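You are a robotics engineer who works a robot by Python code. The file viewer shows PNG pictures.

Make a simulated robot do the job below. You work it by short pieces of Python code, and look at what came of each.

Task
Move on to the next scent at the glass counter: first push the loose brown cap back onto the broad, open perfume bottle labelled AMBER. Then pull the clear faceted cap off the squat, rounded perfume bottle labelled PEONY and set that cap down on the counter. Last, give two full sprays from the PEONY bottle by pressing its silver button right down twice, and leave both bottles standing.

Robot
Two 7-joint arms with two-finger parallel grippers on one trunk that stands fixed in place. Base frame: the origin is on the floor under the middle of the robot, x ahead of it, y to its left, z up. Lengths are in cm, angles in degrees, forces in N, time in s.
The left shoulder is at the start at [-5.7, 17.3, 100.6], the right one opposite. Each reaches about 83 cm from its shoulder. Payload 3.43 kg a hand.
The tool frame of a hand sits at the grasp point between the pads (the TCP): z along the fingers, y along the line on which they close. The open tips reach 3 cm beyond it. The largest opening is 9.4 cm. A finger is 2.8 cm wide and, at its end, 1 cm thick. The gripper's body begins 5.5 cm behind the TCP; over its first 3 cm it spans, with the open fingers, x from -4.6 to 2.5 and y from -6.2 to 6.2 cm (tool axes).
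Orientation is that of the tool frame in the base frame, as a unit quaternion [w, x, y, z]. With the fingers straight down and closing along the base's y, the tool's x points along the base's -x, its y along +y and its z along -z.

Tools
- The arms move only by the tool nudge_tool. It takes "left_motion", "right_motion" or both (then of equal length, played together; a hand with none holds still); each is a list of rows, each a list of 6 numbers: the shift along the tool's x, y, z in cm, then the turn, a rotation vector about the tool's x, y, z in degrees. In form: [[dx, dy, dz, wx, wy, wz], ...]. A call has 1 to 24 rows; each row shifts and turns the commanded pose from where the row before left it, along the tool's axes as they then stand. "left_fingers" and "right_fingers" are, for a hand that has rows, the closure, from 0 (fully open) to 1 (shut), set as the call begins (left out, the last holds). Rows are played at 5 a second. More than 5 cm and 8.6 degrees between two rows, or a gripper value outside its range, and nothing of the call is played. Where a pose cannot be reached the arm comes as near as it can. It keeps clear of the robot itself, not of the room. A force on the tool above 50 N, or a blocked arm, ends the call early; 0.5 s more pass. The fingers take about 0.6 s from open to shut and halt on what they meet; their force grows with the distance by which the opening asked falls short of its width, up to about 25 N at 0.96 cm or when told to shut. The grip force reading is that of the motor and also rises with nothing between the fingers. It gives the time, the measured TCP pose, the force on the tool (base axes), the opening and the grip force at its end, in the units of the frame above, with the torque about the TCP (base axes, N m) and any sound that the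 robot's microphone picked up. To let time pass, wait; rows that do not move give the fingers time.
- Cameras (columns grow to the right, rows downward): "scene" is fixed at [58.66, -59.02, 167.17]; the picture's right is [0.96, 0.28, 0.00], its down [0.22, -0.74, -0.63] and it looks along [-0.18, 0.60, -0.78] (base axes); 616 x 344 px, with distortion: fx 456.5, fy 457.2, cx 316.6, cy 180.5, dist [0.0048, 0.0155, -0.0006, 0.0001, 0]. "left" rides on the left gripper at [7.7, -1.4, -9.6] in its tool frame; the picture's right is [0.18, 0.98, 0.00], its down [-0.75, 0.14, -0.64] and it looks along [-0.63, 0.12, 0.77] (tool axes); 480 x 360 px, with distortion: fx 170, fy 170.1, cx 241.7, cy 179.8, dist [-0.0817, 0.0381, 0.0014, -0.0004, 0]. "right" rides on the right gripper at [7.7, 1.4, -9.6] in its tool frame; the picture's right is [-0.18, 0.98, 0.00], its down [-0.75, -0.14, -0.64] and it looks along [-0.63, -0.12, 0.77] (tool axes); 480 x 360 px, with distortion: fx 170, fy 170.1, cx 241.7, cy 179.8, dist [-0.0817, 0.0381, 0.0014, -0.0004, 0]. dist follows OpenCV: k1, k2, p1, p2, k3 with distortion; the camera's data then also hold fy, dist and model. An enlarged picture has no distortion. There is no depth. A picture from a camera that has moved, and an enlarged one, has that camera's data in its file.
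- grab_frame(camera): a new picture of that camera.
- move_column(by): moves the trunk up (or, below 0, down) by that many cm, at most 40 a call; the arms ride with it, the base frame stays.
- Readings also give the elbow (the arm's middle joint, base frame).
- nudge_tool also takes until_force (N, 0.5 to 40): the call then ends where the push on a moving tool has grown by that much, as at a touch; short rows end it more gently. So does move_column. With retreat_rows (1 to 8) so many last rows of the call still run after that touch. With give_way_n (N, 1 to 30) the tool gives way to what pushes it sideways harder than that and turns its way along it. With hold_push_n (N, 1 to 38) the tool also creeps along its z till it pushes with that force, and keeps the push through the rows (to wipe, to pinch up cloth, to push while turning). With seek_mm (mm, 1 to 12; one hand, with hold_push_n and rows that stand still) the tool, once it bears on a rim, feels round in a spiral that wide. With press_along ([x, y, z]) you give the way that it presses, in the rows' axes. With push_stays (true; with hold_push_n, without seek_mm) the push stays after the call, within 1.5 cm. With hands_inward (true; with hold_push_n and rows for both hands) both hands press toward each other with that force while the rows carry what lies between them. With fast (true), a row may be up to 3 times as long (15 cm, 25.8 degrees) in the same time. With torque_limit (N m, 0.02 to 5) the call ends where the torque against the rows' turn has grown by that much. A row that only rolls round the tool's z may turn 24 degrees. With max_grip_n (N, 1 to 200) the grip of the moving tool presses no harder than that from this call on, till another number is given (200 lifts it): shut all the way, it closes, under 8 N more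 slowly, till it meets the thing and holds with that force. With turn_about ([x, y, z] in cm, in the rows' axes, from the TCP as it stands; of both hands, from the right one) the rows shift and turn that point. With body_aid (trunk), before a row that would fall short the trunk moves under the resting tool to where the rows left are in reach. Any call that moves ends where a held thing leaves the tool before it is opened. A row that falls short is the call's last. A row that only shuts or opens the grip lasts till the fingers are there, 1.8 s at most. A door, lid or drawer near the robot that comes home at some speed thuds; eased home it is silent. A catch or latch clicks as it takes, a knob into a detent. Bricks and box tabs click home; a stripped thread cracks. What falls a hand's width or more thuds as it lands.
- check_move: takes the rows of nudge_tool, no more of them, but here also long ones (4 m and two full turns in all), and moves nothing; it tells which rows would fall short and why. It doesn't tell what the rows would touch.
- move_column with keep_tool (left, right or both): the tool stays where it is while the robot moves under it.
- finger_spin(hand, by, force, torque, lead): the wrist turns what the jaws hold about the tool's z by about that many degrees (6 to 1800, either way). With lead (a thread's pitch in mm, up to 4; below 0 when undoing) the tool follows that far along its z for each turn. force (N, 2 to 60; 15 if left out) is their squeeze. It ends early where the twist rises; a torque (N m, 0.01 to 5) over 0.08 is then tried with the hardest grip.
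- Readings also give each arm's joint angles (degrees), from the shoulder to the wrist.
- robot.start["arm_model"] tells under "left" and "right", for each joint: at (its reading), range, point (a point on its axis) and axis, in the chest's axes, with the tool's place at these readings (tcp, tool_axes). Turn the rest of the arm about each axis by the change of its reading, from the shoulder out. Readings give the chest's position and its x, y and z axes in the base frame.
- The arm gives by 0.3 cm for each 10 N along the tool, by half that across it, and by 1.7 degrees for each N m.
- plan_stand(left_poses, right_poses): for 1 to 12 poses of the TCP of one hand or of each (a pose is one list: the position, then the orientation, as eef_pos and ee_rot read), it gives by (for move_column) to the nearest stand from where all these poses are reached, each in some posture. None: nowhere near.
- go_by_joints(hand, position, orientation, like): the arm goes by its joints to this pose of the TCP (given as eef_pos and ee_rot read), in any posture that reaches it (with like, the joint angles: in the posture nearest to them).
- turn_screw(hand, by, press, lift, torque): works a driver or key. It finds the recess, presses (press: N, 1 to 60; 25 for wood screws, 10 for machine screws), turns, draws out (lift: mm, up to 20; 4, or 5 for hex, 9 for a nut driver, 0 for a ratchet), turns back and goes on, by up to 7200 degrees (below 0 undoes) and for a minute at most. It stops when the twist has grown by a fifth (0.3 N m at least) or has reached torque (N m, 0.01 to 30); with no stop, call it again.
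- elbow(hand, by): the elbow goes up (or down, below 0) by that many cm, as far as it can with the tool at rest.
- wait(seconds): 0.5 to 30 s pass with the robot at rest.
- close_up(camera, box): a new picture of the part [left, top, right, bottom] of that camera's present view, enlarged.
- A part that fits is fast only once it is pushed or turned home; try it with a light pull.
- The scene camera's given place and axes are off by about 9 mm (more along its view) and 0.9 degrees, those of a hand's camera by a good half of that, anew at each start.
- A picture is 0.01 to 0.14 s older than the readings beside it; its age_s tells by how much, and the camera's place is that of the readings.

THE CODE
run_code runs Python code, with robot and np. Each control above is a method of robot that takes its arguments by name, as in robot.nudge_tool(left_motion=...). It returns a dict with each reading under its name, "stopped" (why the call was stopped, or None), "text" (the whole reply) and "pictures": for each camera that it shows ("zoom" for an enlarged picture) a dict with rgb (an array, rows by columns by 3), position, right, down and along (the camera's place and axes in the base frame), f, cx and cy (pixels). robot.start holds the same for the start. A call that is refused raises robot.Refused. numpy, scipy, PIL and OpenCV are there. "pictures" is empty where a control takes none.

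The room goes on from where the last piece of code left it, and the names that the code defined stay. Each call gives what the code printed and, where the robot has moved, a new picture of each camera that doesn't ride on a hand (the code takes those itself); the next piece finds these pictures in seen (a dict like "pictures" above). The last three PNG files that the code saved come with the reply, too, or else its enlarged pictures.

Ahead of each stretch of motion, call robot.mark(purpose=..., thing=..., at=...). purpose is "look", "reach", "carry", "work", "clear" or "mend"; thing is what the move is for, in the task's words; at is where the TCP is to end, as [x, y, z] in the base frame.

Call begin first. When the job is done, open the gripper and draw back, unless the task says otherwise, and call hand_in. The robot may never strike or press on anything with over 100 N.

Request:
begin()

```text
The code runs in /workdir/runs/start0.
clock: 0.0
left_eef_pos: [29.82, 1.67, 122.66]
left_ee_rot: [0.0, 0.0, 1.0, 0.0]
left_contact_force: [0.1, 0.4, -0.3]
left_moment: [-0.02, -0.02, 0.02]
left_gripper_width: 9.4
left_gripper_force: 0.1
left_joint angles: [-57.3, 19.9, -16.4, 58.5, -15.7, 108.8, 35.7]
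left_elbow: [7.27, 16.88, 130.24]
right_eef_pos: [23.18, -18.62, 126.43]
right_ee_rot: [0.0, 0.0, 1.0, 0.001]
right_contact_force: [-0.4, 0.2, 0.9]
right_moment: [0.0, -0.01, 0.0]
right_gripper_width: 9.4
right_gripper_force: 0.1
right_joint angles: [11.7, -5.9, 40.9, 70.9, -19.3, 114.7, 19.6]
right_elbow: [-1.27, -26.2, 131.48]
trunk travel left (down, up): [-28.2, 5.3]
chest position: [-8.62, 0.0, 101.02]
chest axes: [[0.99, -0.0002, -0.1409], [0.0002, 1.0, 0.0], [0.1409, 0.0, 0.99]]
at 0 s; pictures: scene
```

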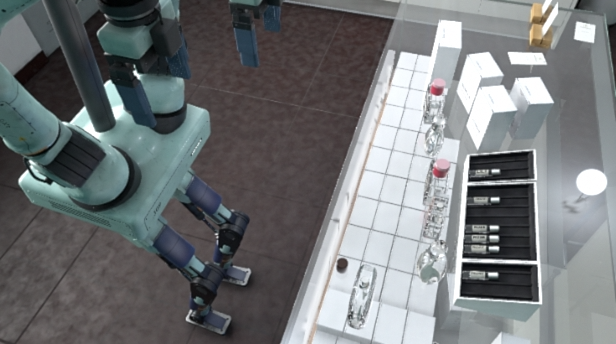

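```python
print(robot.start.keys())
for k,v in robot.start.items():
    if k not in ('pictures',): print(k, v)
from PIL import Image
import cv2
def save(p,name,scale=1):
    im=Image.fromarray(np.asarray(p['rgb']).astype(np.uint8))
    if scale!=1: im=im.resize((int(im.width*scale),int(im.height*scale)),Image.LANCZOS)
    im.save(name)
r=robot.close_up(camera='scene',box=[300,160,516,344]); z1=r['pictures']['zoom']; save(z1,'z1.png')
print({k:v for k,v in z1.items() if k!='rgb'}, z1['rgb'].shape)
r=robot.grab_frame(camera='left'); L0=r['pictures']['left']; save(L0,'L0.png',2)
r=robot.grab_frame(camera='right'); R0=r['pictures']['right']; save(R0,'R0.png',2)
print({k:v for k,v in L0.items() if k!='rgb'})
print({k:v for k,v in R0.items() if k!='rgb'})
```

```text
dict_keys(['stopped', 'text', 'clock', 'left_eef_pos', 'left_ee_rot', 'left_contact_force', 'left_moment', 'left_gripper_width', 'left_gripper_force', 'left_joint angles', 'left_elbow', 'right_eef_pos', 'right_ee_rot', 'right_contact_force', 'right_moment', 'right_gripper_width', 'right_gripper_force', 'right_joint angles', 'right_elbow', 'trunk travel left (down, up)', 'chest position', 'chest axes', 'pictures', 'arm_model'])
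stopped None
text clock: 0.0
left_eef_pos: [29.82, 1.67, 122.66]
left_ee_rot: [0.0, 0.0, 1.0, 0.0]
left_contact_force: [0.1, 0.4, -0.3]
left_moment: [-0.02, -0.02, 0.02]
left_gripper_width: 9.4
left_gripper_force: 0.1
left_joint angles: [-57.3, 19.9, -16.4, 58.5, -15.7, 108.8, 35.7]
left_elbow: [7.27, 16.88, 130.24]
right_eef_pos: [23.18, -18.62, 126.43]
right_ee_rot: [0.0, 0.0, 1.0, 0.001]
right_contact_force: [-0.4, 0.2, 0.9]
right_moment: [0.0, -0.01, 0.0]
right_gripper_width: 9.4
right_gripper_force: 0.1
right_joint angles: [11.7, -5.9, 40.9, 70.9, -19.3, 114.7, 19.6]
right_elbow: [-1.27, -26.2, 131.48]
trunk travel left (down, up): [-28.2, 5.3]
chest position: [-8.62, 0.0, 101.02]
chest axes: [[0.99, -0.0002, -0.1409], [0.0002, 1.0, 0.0], [0.1409, 0.0, 0.99]]
clock 0.0
left_eef_pos [29.82, 1.67, 122.66]
left_ee_rot [0.0, 0.0, 1.0, 0.0]
left_contact_force [0.1, 0.4, -0.3]
left_moment [-0.02, -0.02, 0.02]
left_gripper_width 9.4
left_gripper_force 0.1
left_joint angles [-57.3, 19.9, -16.4, 58.5, -15.7, 108.8, 35.7]
left_elbow [7.27, 16.88, 130.24]
right_eef_pos [23.18, -18.62, 126.43]
right_ee_rot [0.0, 0.0, 1.0, 0.001]
right_contact_force [-0.4, 0.2, 0.9]
right_moment [0.0, -0.01, 0.0]
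right_gripper_width 9.4
right_gripper_force 0.1
right_joint angles [11.7, -5.9, 40.9, 70.9, -19.3, 114.7, 19.6]
right_elbow [-1.27, -26.2, 131.48]
trunk travel left (down, up) [-28.2, 5.3]
chest position [-8.62, 0.0, 101.02]
chest axes [[0.99, -0.0002, -0.1409], [0.0002, 1.0, 0.0], [0.1409, 0.0, 0.99]]
arm_model {'left': {'at': [-57.31, 19.87, -16.45, 58.53, -15.69, 108.85, 35.75], 'range': [[-129.0, 129.0], [-84.0, 118.0], [-147.0, 147.0], [2.0, 147.0], [-164.0, 164.0], [-115.0, 115.0], [-172.0, 172.0]], 'point': [[3.0, 11.92, -14.85], [3.0, 17.34, 0.0], [4.78, 17.86, 9.49], [11.49, 16.66, 31.3], [17.51, 12.82, 38.53], [31.97, 1.63, 47.2], [32.96, 1.63, 40.27]], 'axis': [[0.0, 0.3429, 0.9394], [0.8416, 0.5073, -0.1852], [-0.1836, -0.0538, -0.9816], [0.6634, 0.7301, -0.164], [-0.7146, 0.553, -0.4285], [0.5785, 0.8115, 0.0824], [-0.1414, 0.0002, 0.99]], 'slides': [False, False, False, False, False, False, False], 'tcp': [34.87, 1.62, 26.91], 'tool_axes': [[-0.99, 0.0002, -0.1414], [0.0002, 1.0, -0.0002], [0.1414, -0.0002, -0.99]]}, 'right': {'at': [11.68, -5.9, 40.88, 70.92, -19.35, 114.71, 19.58], 'range': [[-129.0, 129.0], [-84.0, 118.0], [-147.0, 147.0], [2.0, 147.0], [-164.0, 164.0], [-115.0, 115.0], [-172.0, 172.0]], 'point': [[3.0, -11.92, -14.85], [3.0, -17.34, 0.0], [2.03, -20.45, 9.11], [2.84, -26.18, 31.21], [9.0, -24.87, 39.19], [24.95, -18.72, 50.02], [25.94, -18.72, 43.09]], 'axis': [[0.0, 0.3429, -0.9394], [0.2025, 0.9199, 0.3358], [-0.1007, -0.3215, 0.9415], [-0.4844, 0.8425, 0.2359], [0.7884, 0.3035, 0.5352], [-0.3314, 0.9424, -0.0462], [0.1414, 0.0012, -0.99]], 'slides': [False, False, False, False, False, False, False], 'tcp': [27.85, -18.7, 29.72], 'tool_axes': [[-0.99, 0.0007, -0.1414], [0.0005, 1.0, 0.0012], [0.1414, 0.0012, -0.99]]}}
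{'position': array([ 58.66, -59.02, 167.17]), 'right': array([0.9587, 0.2846, 0.    ]), 'down': array([ 0.2211, -0.7449, -0.6295]), 'along': array([-0.1792,  0.6035, -0.777 ]), 'f': 861.2, 'cx': 135.9, 'cy': 38.6, 'age_s': 0.083} (346, 616, 3)
{'position': array([ 22.02,  -0.  , 132.52]), 'right': array([-0.184 ,  0.983 , -0.0018]), 'down': array([0.7526, 0.142 , 0.6429]), 'along': array([ 0.6321,  0.1169, -0.7659]), 'f': 170.0, 'cx': 241.7, 'cy': 179.8, 'fy': 170.1, 'dist': array([-0.0817,  0.0381,  0.0014, -0.0004,  0.    ]), 'model': 'radial', 'age_s': 0.1}
{'position': array([ 15.27, -17.32, 136.26]), 'right': array([1.837e-01, 9.829e-01, 1.000e-04]), 'down': array([ 0.7532, -0.1408,  0.6425]), 'along': array([ 0.6316, -0.1179, -0.7662]), 'f': 170.0, 'cx': 241.7, 'cy': 179.8, 'fy': 170.1, 'dist': array([-0.0817,  0.0381,  0.0014, -0.0004,  0.    ]), 'model': 'radial', 'age_s': 0.072}
at 0 s; pictures: z1.png, L0.png, R0.png
```

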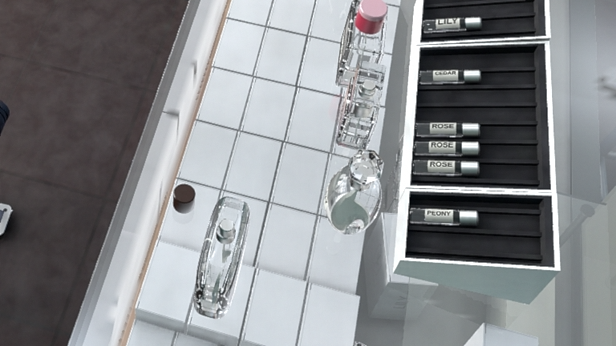

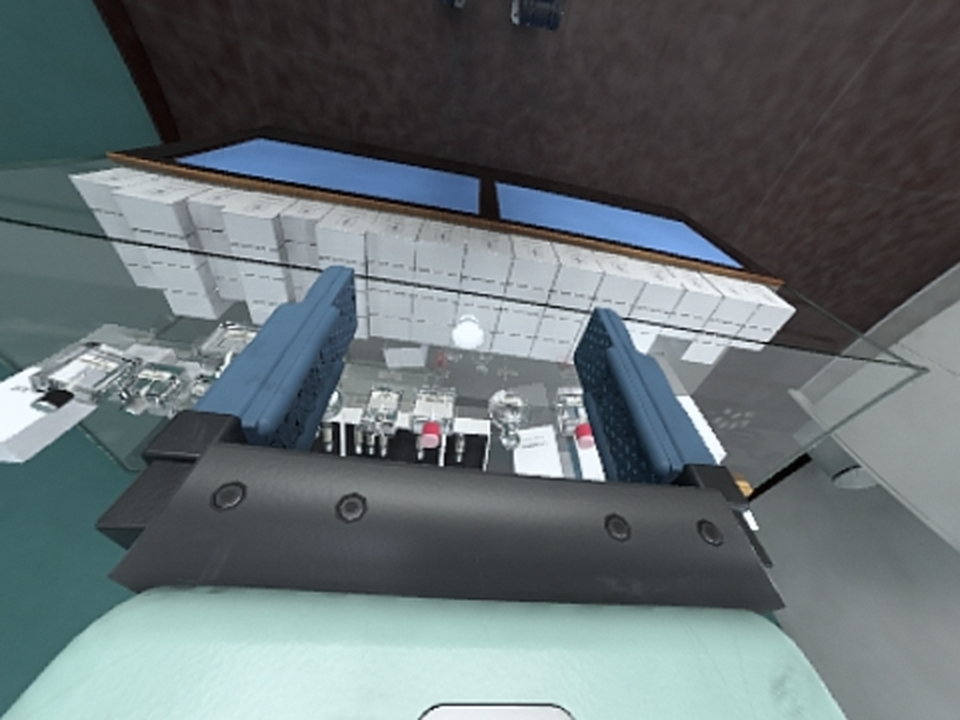

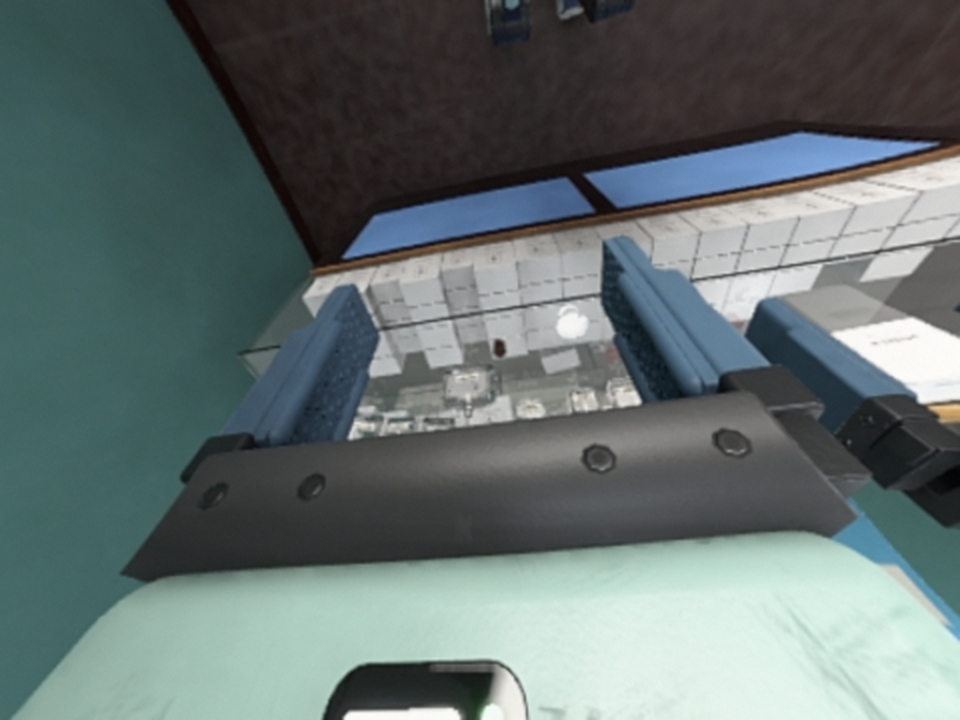

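```python
def zoom(cam,box,name=None,flip=False,scale=1):
    r=robot.close_up(camera=cam,box=box); p=r['pictures']['zoom']
    if name:
        im=Image.fromarray(np.asarray(p['rgb']).astype(np.uint8))
        if scale!=1: im=im.resize((int(im.width*scale),int(im.height*scale)),Image.LANCZOS)
        if flip: im=im.rotate(180)
        im.save(name)
    print(name,{k:v for k,v in p.items() if k!='rgb'},p['rgb'].shape)
    return p
sA=zoom('scene',[320,250,420,335],'sA.png',scale=2)
sP=zoom('scene',[385,228,488,292],'sP.png',scale=2)
rA=zoom('right',[205,160,285,220],'rA.png',scale=2)
```

```text
sA.png {'position': array([ 58.66, -59.02, 167.17]), 'right': array([0.9587, 0.2846, 0.    ]), 'down': array([ 0.2211, -0.7449, -0.6295]), 'along': array([-0.1792,  0.6035, -0.777 ]), 'f': 1864.1, 'cx': 89.7, 'cy': -283.5, 'age_s': 0.083} (346, 616, 3)
sP.png {'position': array([ 58.66, -59.02, 167.17]), 'right': array([0.9587, 0.2846, 0.    ]), 'down': array([ 0.2211, -0.7449, -0.6295]), 'along': array([-0.1792,  0.6035, -0.777 ]), 'f': 2473.3, 'cx': -341.1, 'cy': -256.9, 'age_s': 0.083} (346, 616, 3)
rA.png {'position': array([ 15.27, -17.32, 136.26]), 'right': array([1.837e-01, 9.829e-01, 1.000e-04]), 'down': array([ 0.7532, -0.1408,  0.6425]), 'along': array([ 0.6316, -0.1179, -0.7662]), 'f': 1007.7, 'cx': 219.8, 'cy': 118.5, 'age_s': 0.072} (358, 480, 3)
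at 0 s; pictures: sA.png, sP.png, rA.png
```

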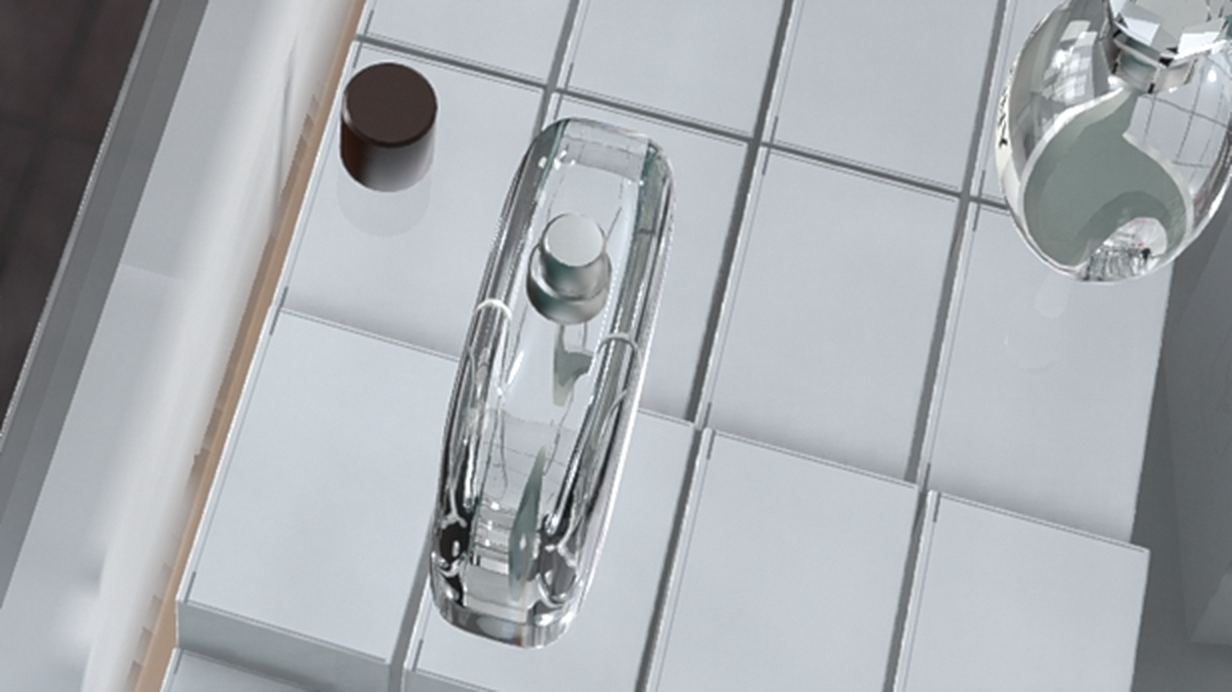

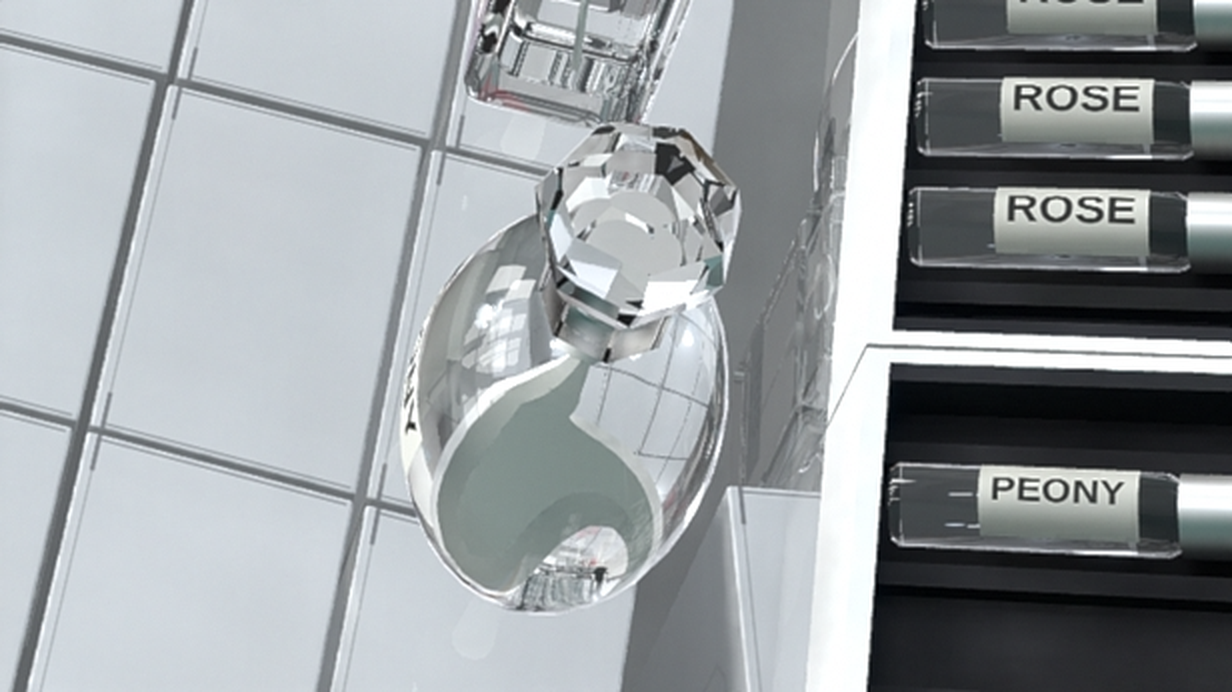

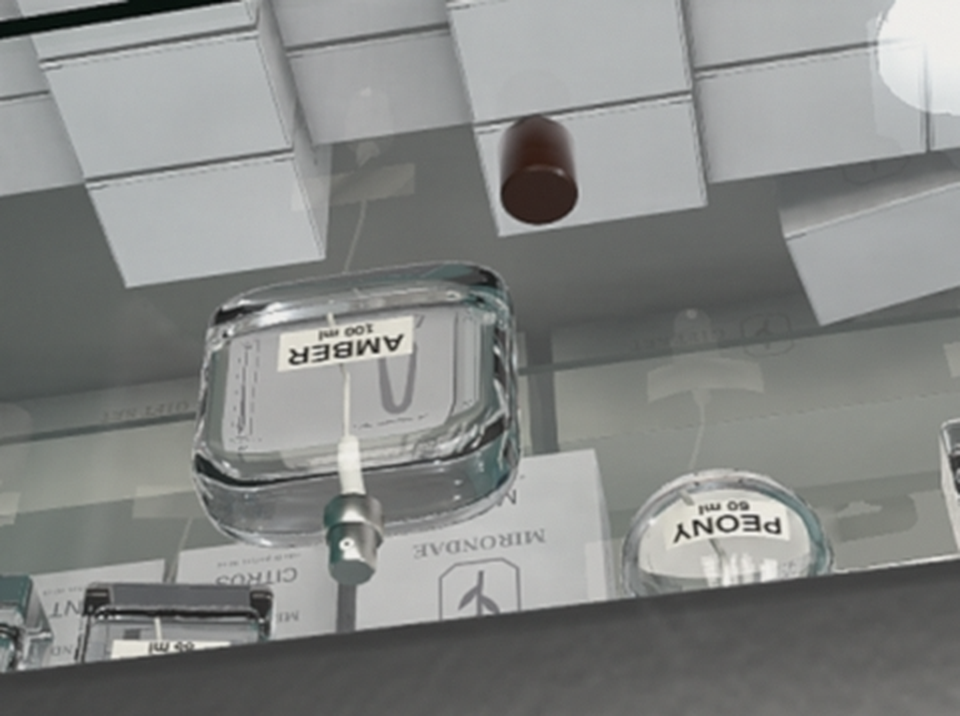

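```python
def ray(p,u,v):
    if 'dist' in p:
        K=np.array([[p['f'],0,p['cx']],[0,p.get('fy',p['f']),p['cy']],[0,0,1]])
        x,y=cv2.undistortPoints(np.array([[[u,v]]],float),K,np.array(p['dist']))[0,0]
    else:
        x=(u-p['cx'])/p['f']; y=(v-p['cy'])/p['f']
    d=np.array(p['along'])+x*np.array(p['right'])+y*np.array(p['down'])
    return np.array(p['position'],float),d/np.linalg.norm(d)
def tri(*rays):
    A=np.zeros((3,3));b=np.zeros(3)
    for o,d in rays:
        M=np.eye(3)-np.outer(d,d);A+=M;b+=M@o
    X=np.linalg.solve(A,b)
    return X.round(2),[round(float(np.linalg.norm(np.cross(X-o,d))),2) for o,d in rays]
def onz(r,z):
    o,d=r; return (o+d*(z-o[2])/d[2]).round(2)
def proj(p,X):
    d=np.array(X,float)-p['position']; x=d@p['right']/(d@p['along']); y=d@p['down']/(d@p['along'])
    if 'dist' in p:
        k1,k2,p1,p2,k3=p['dist']; r2=x*x+y*y; f=1+k1*r2+k2*r2*r2
        x,y=x*f+2*p1*x*y+p2*(r2+2*x*x), y*f+p1*(r2+2*y*y)+2*p2*x*y
    return np.array([p['cx']+p['f']*x,p['cy']+p.get('fy',p['f'])*y])
def r2(p,u,v,s=2): return ray(p,(u+.5)/s-.5,(v+.5)/s-.5)
print('cap top',tri(r2(sA,390,104),r2(rA,539,194)))
print('amber button top',tri(r2(sA,573,239),r2(rA,352,568)))
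print('cap bottom',tri(r2(sA,386,150),r2(rA,537,143)))
lA=zoom('left',[0,140,140,240],'lA.png',scale=2)
lB=zoom('left',[140,170,240,245],'lB.png',scale=2)
rB=zoom('right',[165,130,325,240],'rB.png',scale=2)
```

```text
cap top (array([ 50.87, -19.99,  93.2 ]), [1.38, 1.38])
amber button top (array([ 55.84, -26.19, 101.43]), [1.25, 1.25])
cap bottom (array([ 50.84, -19.94,  90.95]), [1.4, 1.4])
lA.png {'position': array([ 22.02,  -0.  , 132.52]), 'right': array([-0.184 ,  0.983 , -0.0018]), 'down': array([0.7526, 0.142 , 0.6429]), 'along': array([ 0.6321,  0.1169, -0.7659]), 'f': 584.1, 'cx': 836.8, 'cy': 143.7, 'age_s': 0.1} (358, 480, 3)
lB.png {'position': array([ 22.02,  -0.  , 132.52]), 'right': array([-0.184 ,  0.983 , -0.0018]), 'down': array([0.7526, 0.142 , 0.6429]), 'along': array([ 0.6321,  0.1169, -0.7659]), 'f': 788.2, 'cx': 487.4, 'cy': 47.1, 'age_s': 0.1} (358, 480, 3)
rB.png {'position': array([ 15.27, -17.32, 136.26]), 'right': array([1.837e-01, 9.829e-01, 1.000e-04]), 'down': array([ 0.7532, -0.1408,  0.6425]), 'along': array([ 0.6316, -0.1179, -0.7662]), 'f': 497.7, 'cx': 229.7, 'cy': 163.7, 'age_s': 0.072} (358, 480, 3)
at 0 s; pictures: lA.png, lB.png, rB.png
```

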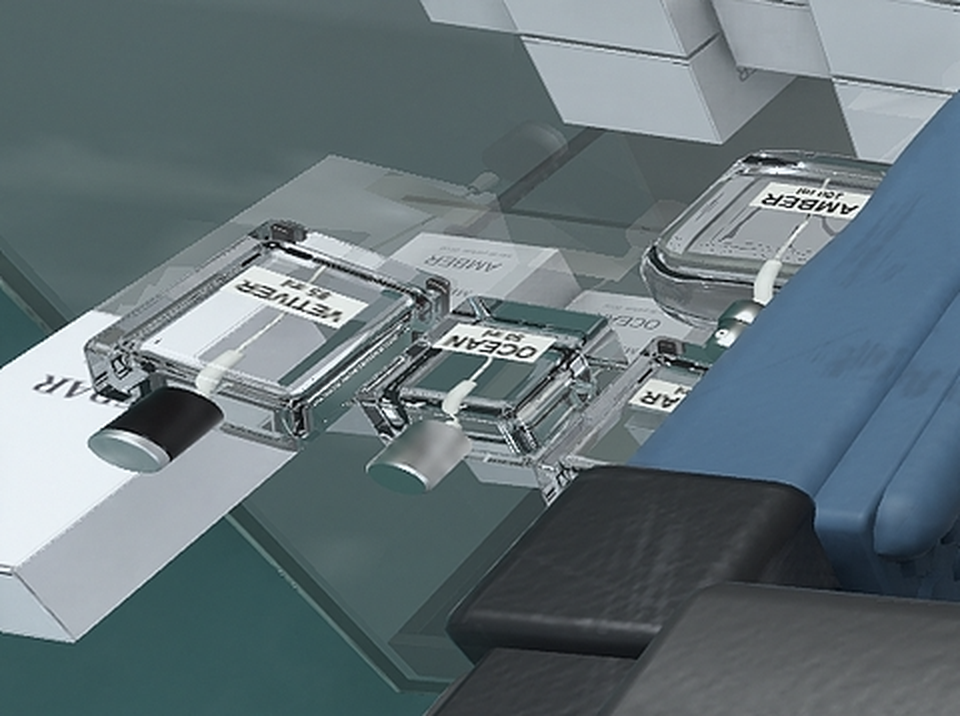

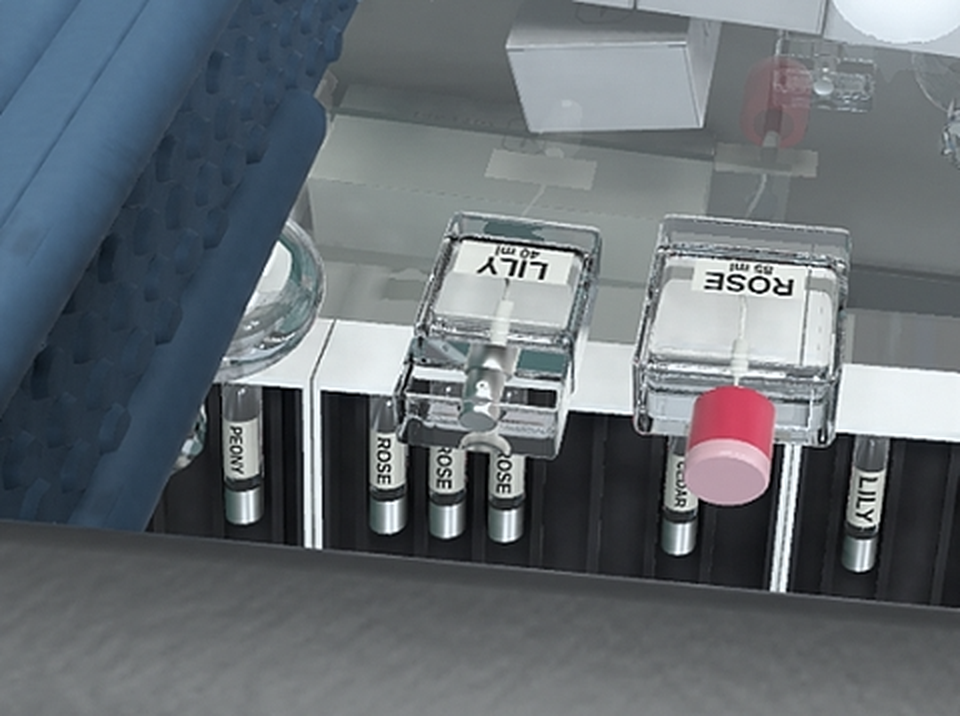

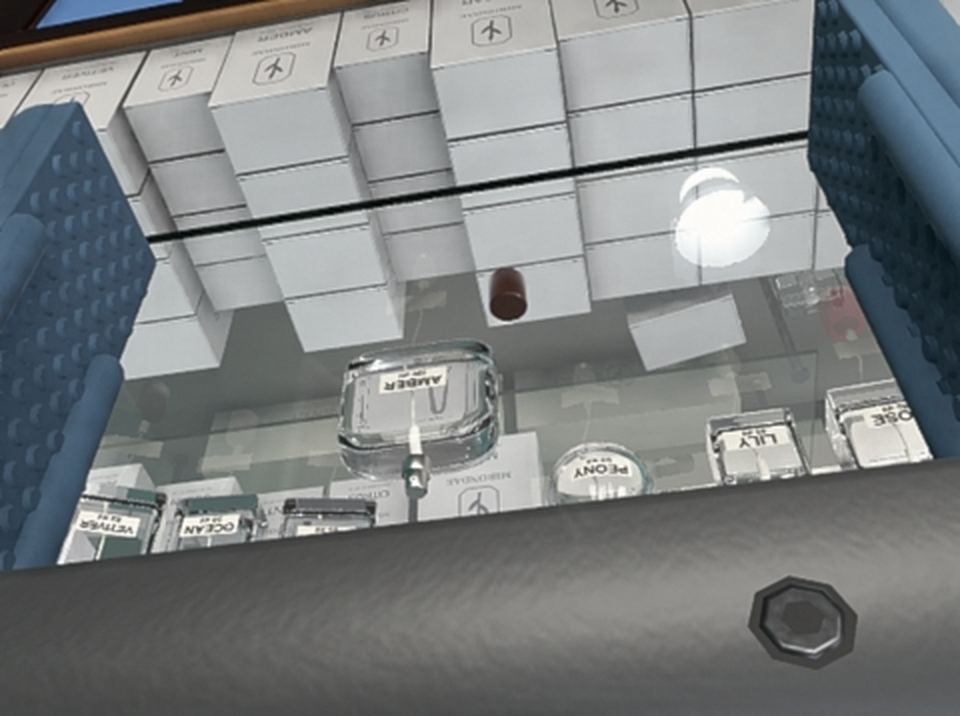

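```python
sF1=zoom('scene',[195,0,325,75],'sF1.png',scale=2)
sF2=zoom('scene',[70,10,230,135],'sF2.png',scale=2)
sB=zoom('scene',[380,60,560,240],'sB.png',scale=2)
from scipy.spatial.transform import Rotation as Rot
def Rm(q): return Rot.from_quat([q[1],q[2],q[3],q[0]]).as_matrix()
def Q(R):
    x,y,z,w=Rot.from_matrix(R).as_quat(); return [float(w),float(x),float(y),float(z)]
Rd=Rm([0,0,1,0])
def ori(tilt,yaw=0,roll=0):
    # tilt: fingers lean forward from straight down; yaw about base z
    return Rot.from_euler('z',yaw,degrees=True).as_matrix()@Rot.from_euler('y',-tilt,degrees=True).as_matrix()@Rd@Rot.from_euler('z',roll,degrees=True).as_matrix()
print(ori(30).round(2))
for t in (0,15,25,35,45,60):
    for nm,p in (('cap',[51,-20,94]),('amb',[56,-26,107]),('peo',[64,-14,106])):
        r=robot.plan_stand(right_poses=[p+Q(ori(t))]); print(t,nm,r['text'][:150].replace('\n',' | '))
```

```text
sF1.png {'position': array([ 58.66, -59.02, 167.17]), 'right': array([0.9587, 0.2846, 0.    ]), 'down': array([ 0.2211, -0.7449, -0.6295]), 'along': array([-0.1792,  0.6035, -0.777 ]), 'f': 2116.5, 'cx': 570.1, 'cy': 834.0, 'age_s': 0.083} (346, 616, 3)
sF2.png {'position': array([ 58.66, -59.02, 167.17]), 'right': array([0.9587, 0.2846, 0.    ]), 'down': array([ 0.2211, -0.7449, -0.6295]), 'along': array([-0.1792,  0.6035, -0.777 ]), 'f': 1269.0, 'cx': 769.9, 'cy': 472.1, 'age_s': 0.083} (346, 616, 3)
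sB.png {'position': array([ 58.66, -59.02, 167.17]), 'right': array([0.9587, 0.2846, 0.    ]), 'down': array([ 0.2211, -0.7449, -0.6295]), 'along': array([-0.1792,  0.6035, -0.777 ]), 'f': 880.4, 'cx': 12.7, 'cy': 231.8, 'age_s': 0.083} (346, 616, 3)
[[-0.87  0.    0.5 ]
 [ 0.    1.    0.  ]
 [-0.5   0.   -0.87]]
0 cap by: 0.0
0 amb by: None
0 peo by: None
15 cap by: 0.0
15 amb by: None
15 peo by: None
25 cap by: 0.0
25 amb by: 0.0
25 peo by: None
35 cap by: 0.0
35 amb by: 0.0
35 peo by: None
45 cap by: 0.0
45 amb by: 0.0
45 peo by: 0.0
60 cap by: 0.0
60 amb by: 0.0
60 peo by: 0.0
at 0 s; pictures: scene, sF1.png, sF2.png, sB.png
```

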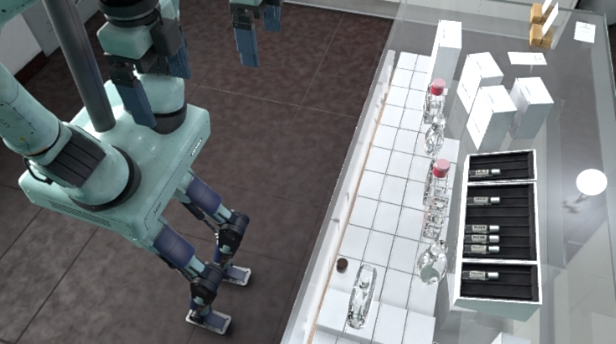

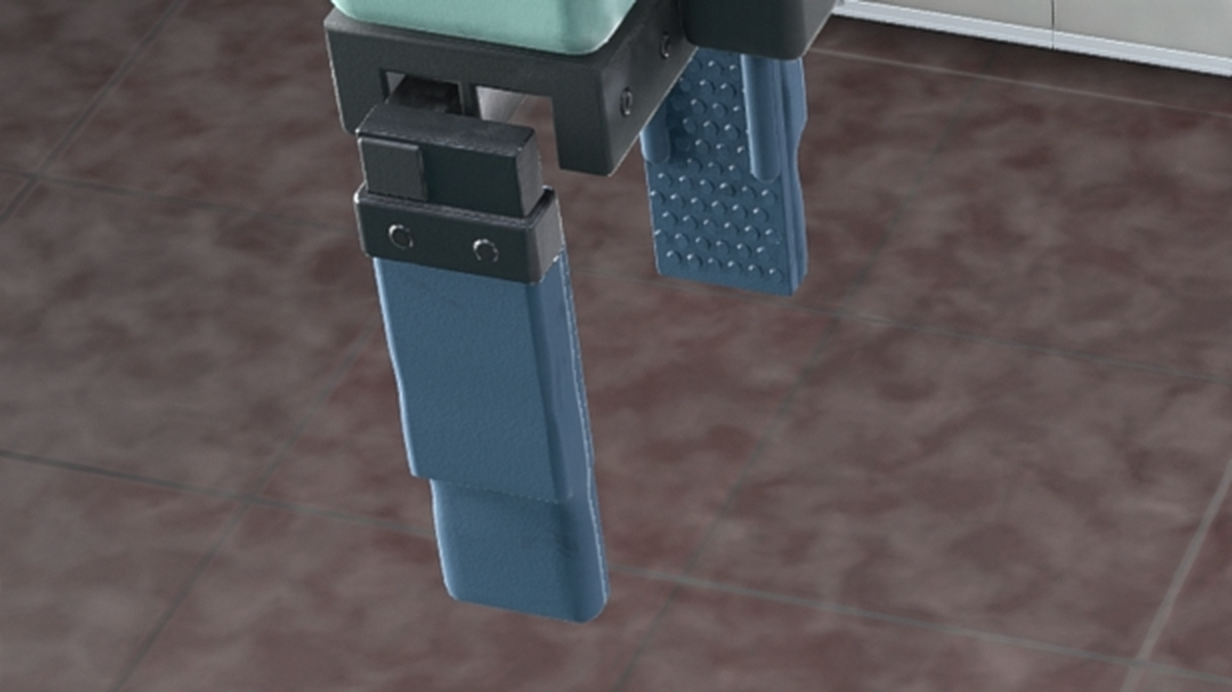

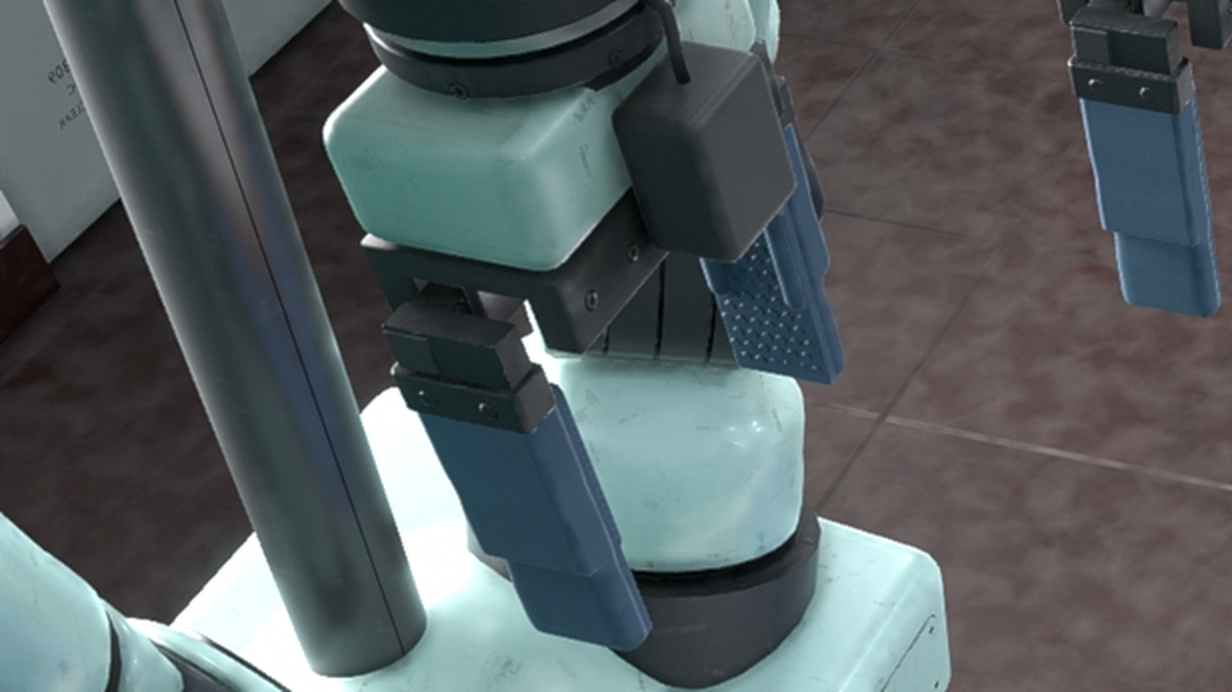

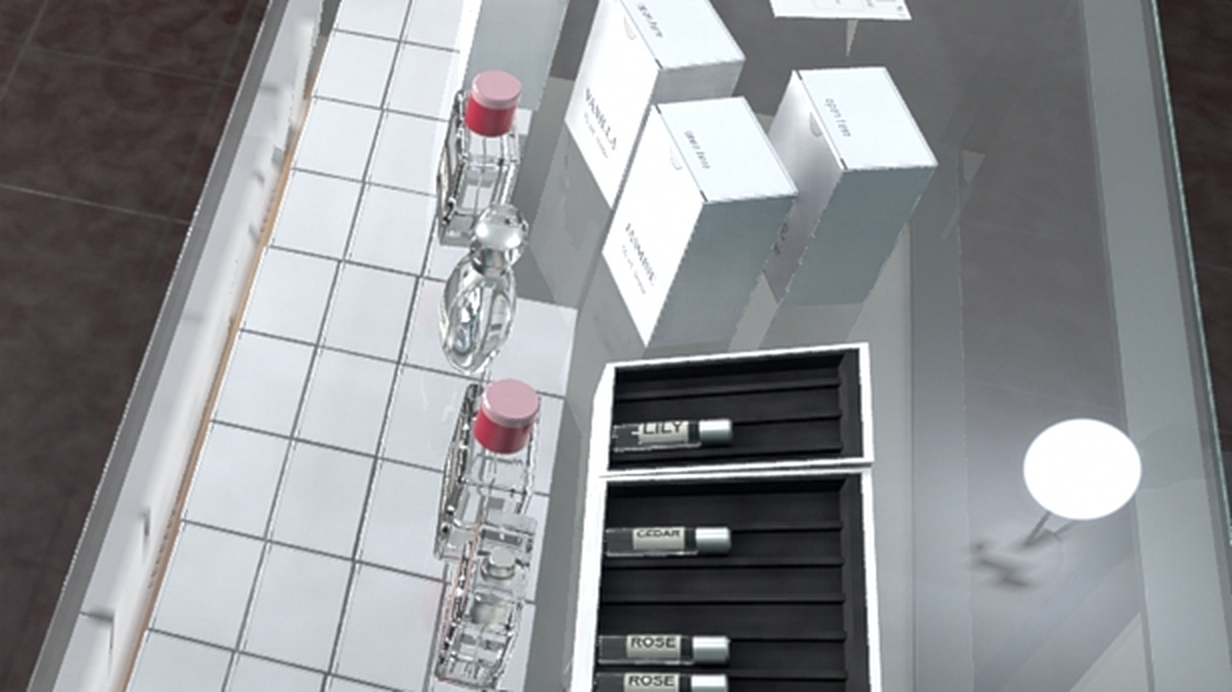

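```python
rF=zoom('right',[150,95,340,235],'rF.png',scale=3)
lF=zoom('left',[145,110,335,250],'lF.png',scale=3)
S0=robot.start
def tool2base(st,hand,p): return np.array(st[hand+'_eef_pos'])+Rm(st[hand+'_ee_rot'])@np.array(p,float)
for nm,p,h,s in (('rF',rF,'right',3),('lF',lF,'left',3),('sF1',sF1,'left',2),('sF2',sF2,'right',2)):
    print(nm,[((sx,sy),((proj(p,tool2base(S0,h,[1.4*sx,4.7*sy,3]))+.5)*s-.5).round(0).tolist()) for sx in(1,-1) for sy in (1,-1)])
```

```text
rF.png {'position': array([ 15.27, -17.32, 136.26]), 'right': array([1.837e-01, 9.829e-01, 1.000e-04]), 'down': array([ 0.7532, -0.1408,  0.6425]), 'along': array([ 0.6316, -0.1179, -0.7662]), 'f': 413.4, 'cx': 231.1, 'cy': 217.5, 'age_s': 0.072} (358, 480, 3)
lF.png {'position': array([ 22.02,  -0.  , 132.52]), 'right': array([-0.184 ,  0.983 , -0.0018]), 'down': array([0.7526, 0.142 , 0.6429]), 'along': array([ 0.6321,  0.1169, -0.7659]), 'f': 415.0, 'cx': 244.1, 'cy': 179.1, 'age_s': 0.1} (358, 480, 3)
rF [((1, 1), [1111.0, 304.0]), ((1, -1), [297.0, 442.0]), ((-1, 1), [1104.0, 515.0]), ((-1, -1), [378.0, 624.0])]
lF [((1, 1), [1168.0, 322.0]), ((1, -1), [353.0, 181.0]), ((-1, 1), [1082.0, 505.0]), ((-1, -1), [355.0, 394.0])]
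sF1 [((1, 1), [603.0, 350.0]), ((1, -1), [415.0, 641.0]), ((-1, 1), [740.0, 374.0]), ((-1, -1), [560.0, 668.0])]
sF2 [((1, 1), [697.0, 412.0]), ((1, -1), [511.0, 650.0]), ((-1, 1), [792.0, 432.0]), ((-1, -1), [614.0, 673.0])]
at 0 s; pictures: rF.png, lF.png
```

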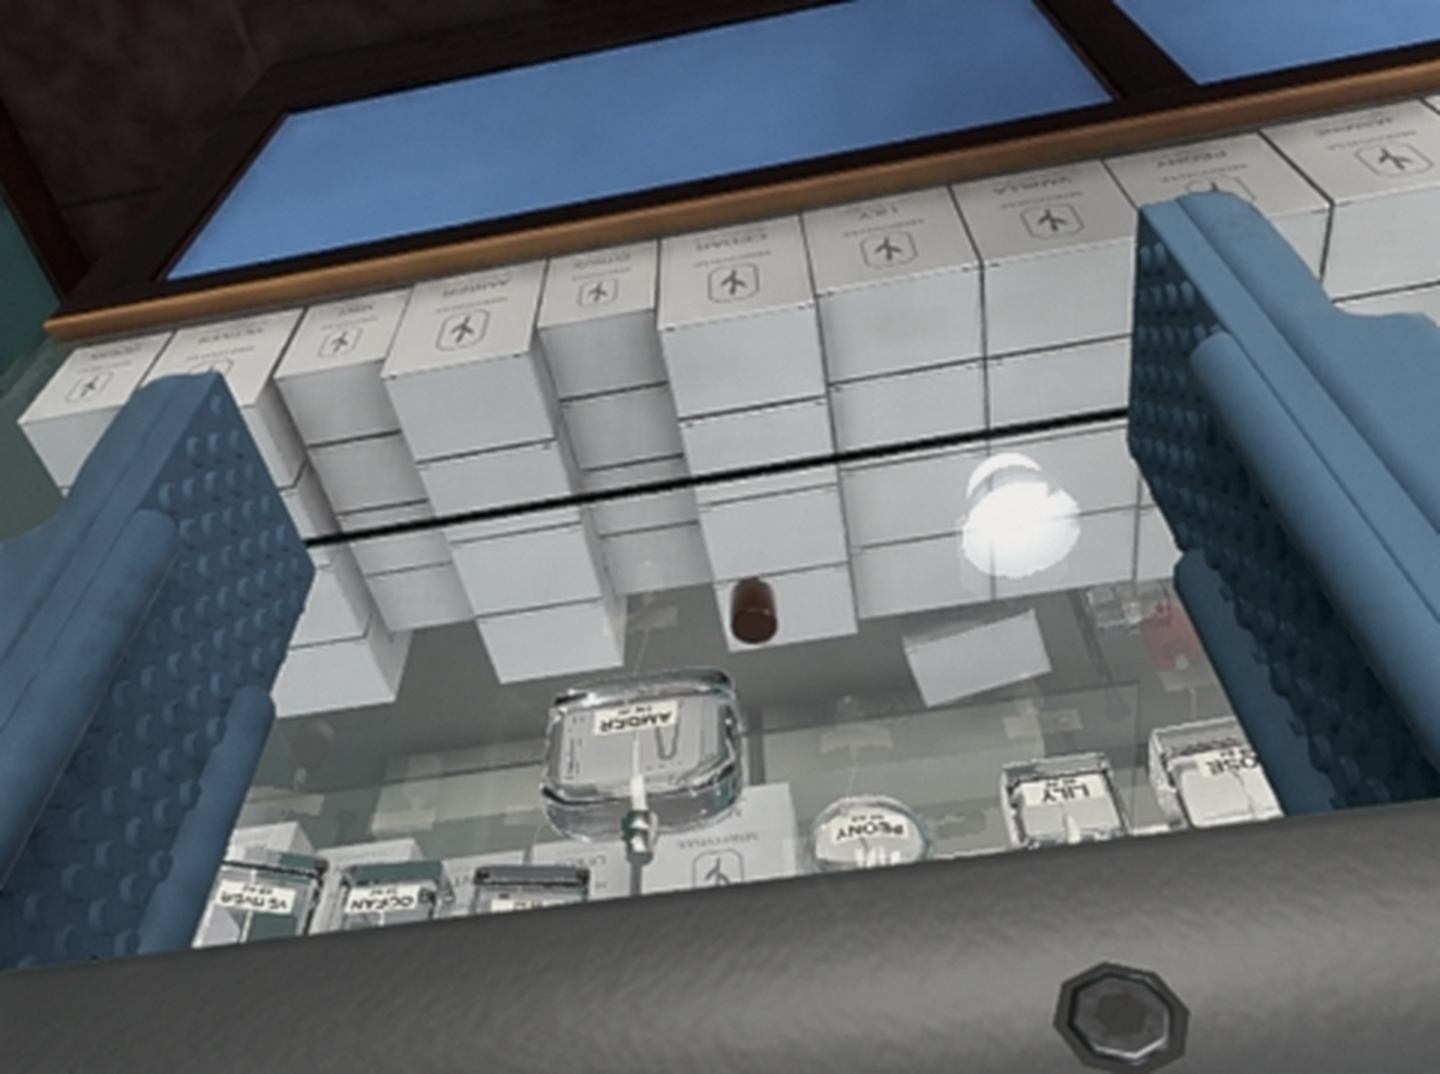

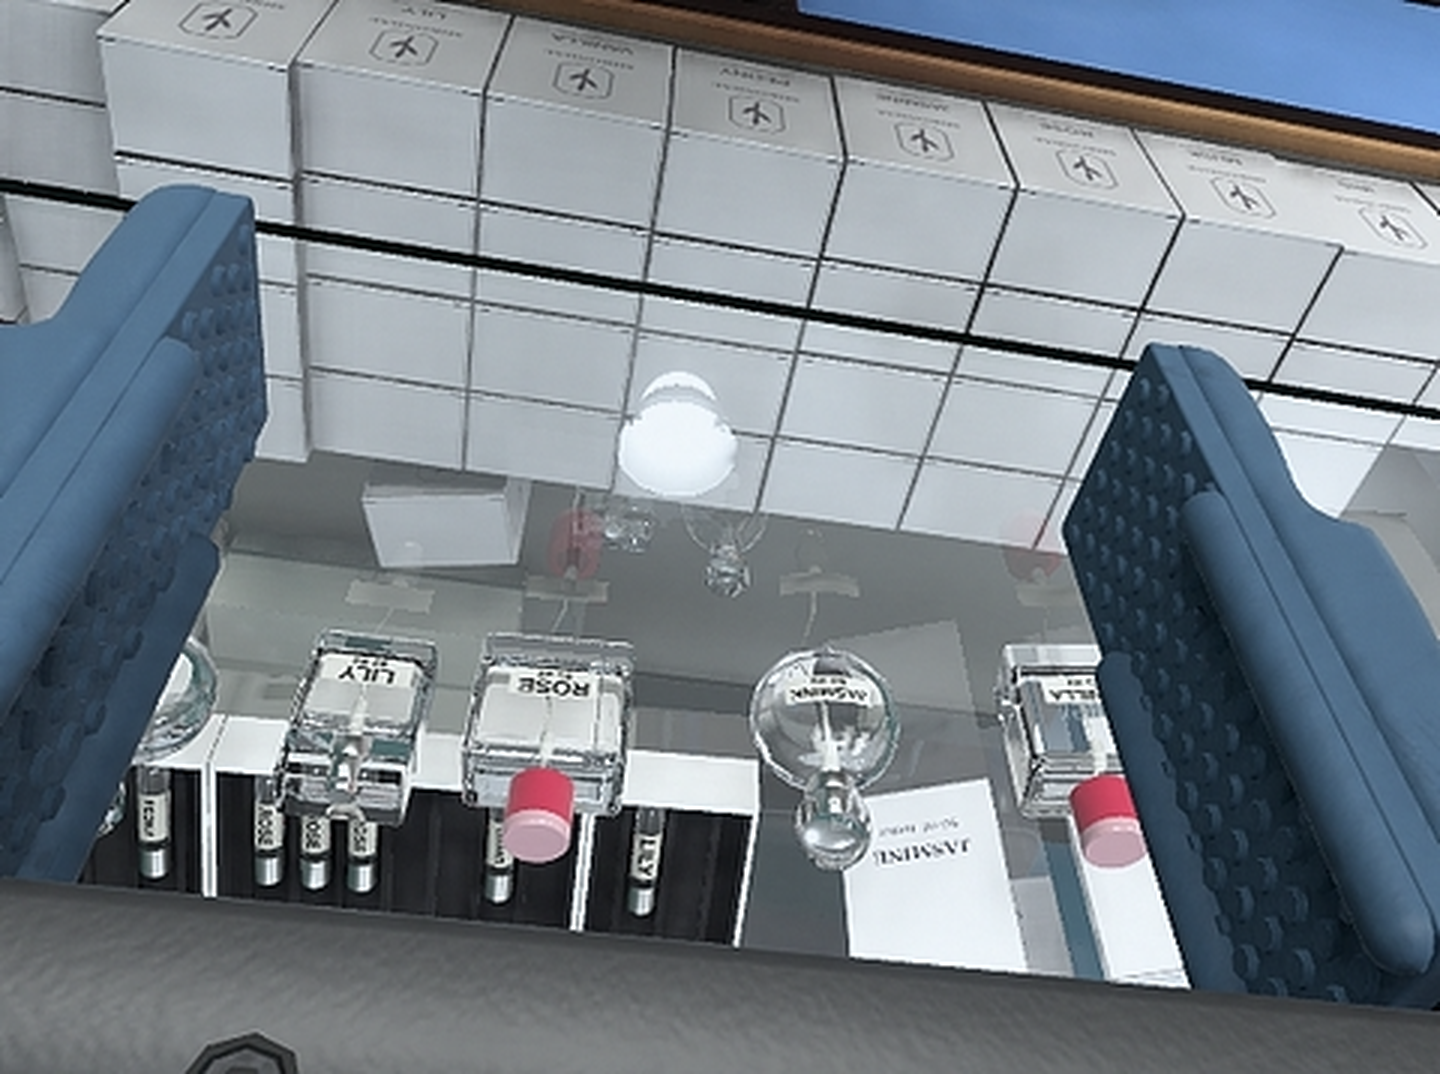

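```python
from scipy.optimize import least_squares
# picture registry: name -> (picture, camera, scale)
PIC={'sA':(sA,'scene',2),'sP':(sP,'scene',2),'sB':(sB,'scene',2),'sF1':(sF1,'scene',2),'sF2':(sF2,'scene',2),'z1':(z1,'scene',1),
     'rA':(rA,'right',2),'rB':(rB,'right',2),'rF':(rF,'right',3),'lA':(lA,'left',2),'lB':(lB,'left',2),'lF':(lF,'left',3)}
for nm,a,b in (('CEDAR far -y',(1149,550),(731,652)),('CEDAR far +y',(1149,550),(857,633)),('AMBER far +y',(1149,550),(623,665)),('CEDAR near+y',(283,312),(815,303)),('CEDAR near-y',(178,600),(657,328))):
    print(nm,tri(r2(sA,*a),r2(rF,*b,3)))
print(tri(r2(lF,292,64,3),r2(rF,815,303,3)),tri(r2(lF,99,36,3),r2(rF,657,328,3)),tri(r2(lF,306,461,3),r2(rF,857,633,3)))
print('rose cap',tri(r2(sB,512,401),r2(lB,727,477)))
print('van cap',tri(r2(sB,496,88),r2(lF,1113,845,3)))
sC=zoom('scene',[300,130,480,344],'sC.png',scale=3)
sL=zoom('scene',[390,170,490,260],'sL.png',scale=2)
rL=zoom('right',[250,175,330,225],'rL.png',scale=2)
```

```text
CEDAR far -y (array([ 68.24, -21.06,  77.66]), [4.69, 4.69])
CEDAR far +y (array([ 71.43, -14.93,  70.13]), [1.65, 1.65])
AMBER far +y (array([ 65.43, -25.59,  83.85]), [6.98, 6.98])
CEDAR near+y (array([ 47.1 , -14.77,  69.93]), [1.75, 1.75])
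CEDAR near-y (array([ 46.62, -23.8 ,  70.72]), [1.78, 1.78])
(array([ 44.88, -16.3 ,  74.02]), [0.86, 0.86]) (array([ 45.  , -24.88,  73.96]), [1.08, 1.08]) (array([ 67.57, -16.3 ,  74.52]), [0.91, 0.91])
rose cap (array([ 64.78,   0.45, 102.58]), [1.0, 1.0])
van cap (array([ 61.28,  23.78, 102.31]), [1.17, 1.17])
sC.png {'position': array([ 58.66, -59.02, 167.17]), 'right': array([0.9587, 0.2846, 0.    ]), 'down': array([ 0.2211, -0.7449, -0.6295]), 'along': array([-0.1792,  0.6035, -0.777 ]), 'f': 740.6, 'cx': 189.0, 'cy': 81.7, 'age_s': 0.083} (346, 616, 3)
sL.png {'position': array([ 58.66, -59.02, 167.17]), 'right': array([0.9587, 0.2846, 0.    ]), 'down': array([ 0.2211, -0.7449, -0.6295]), 'along': array([-0.1792,  0.6035, -0.777 ]), 'f': 1760.1, 'cx': -167.5, 'cy': 40.2, 'age_s': 0.083} (346, 616, 3)
rL.png {'position': array([ 15.27, -17.32, 136.26]), 'right': array([1.837e-01, 9.829e-01, 1.000e-04]), 'down': array([ 0.7532, -0.1408,  0.6425]), 'along': array([ 0.6316, -0.1179, -0.7662]), 'f': 992.6, 'cx': -48.6, 'cy': 58.6, 'age_s': 0.072} (358, 480, 3)
at 0 s; pictures: sC.png, sL.png, rL.png
```

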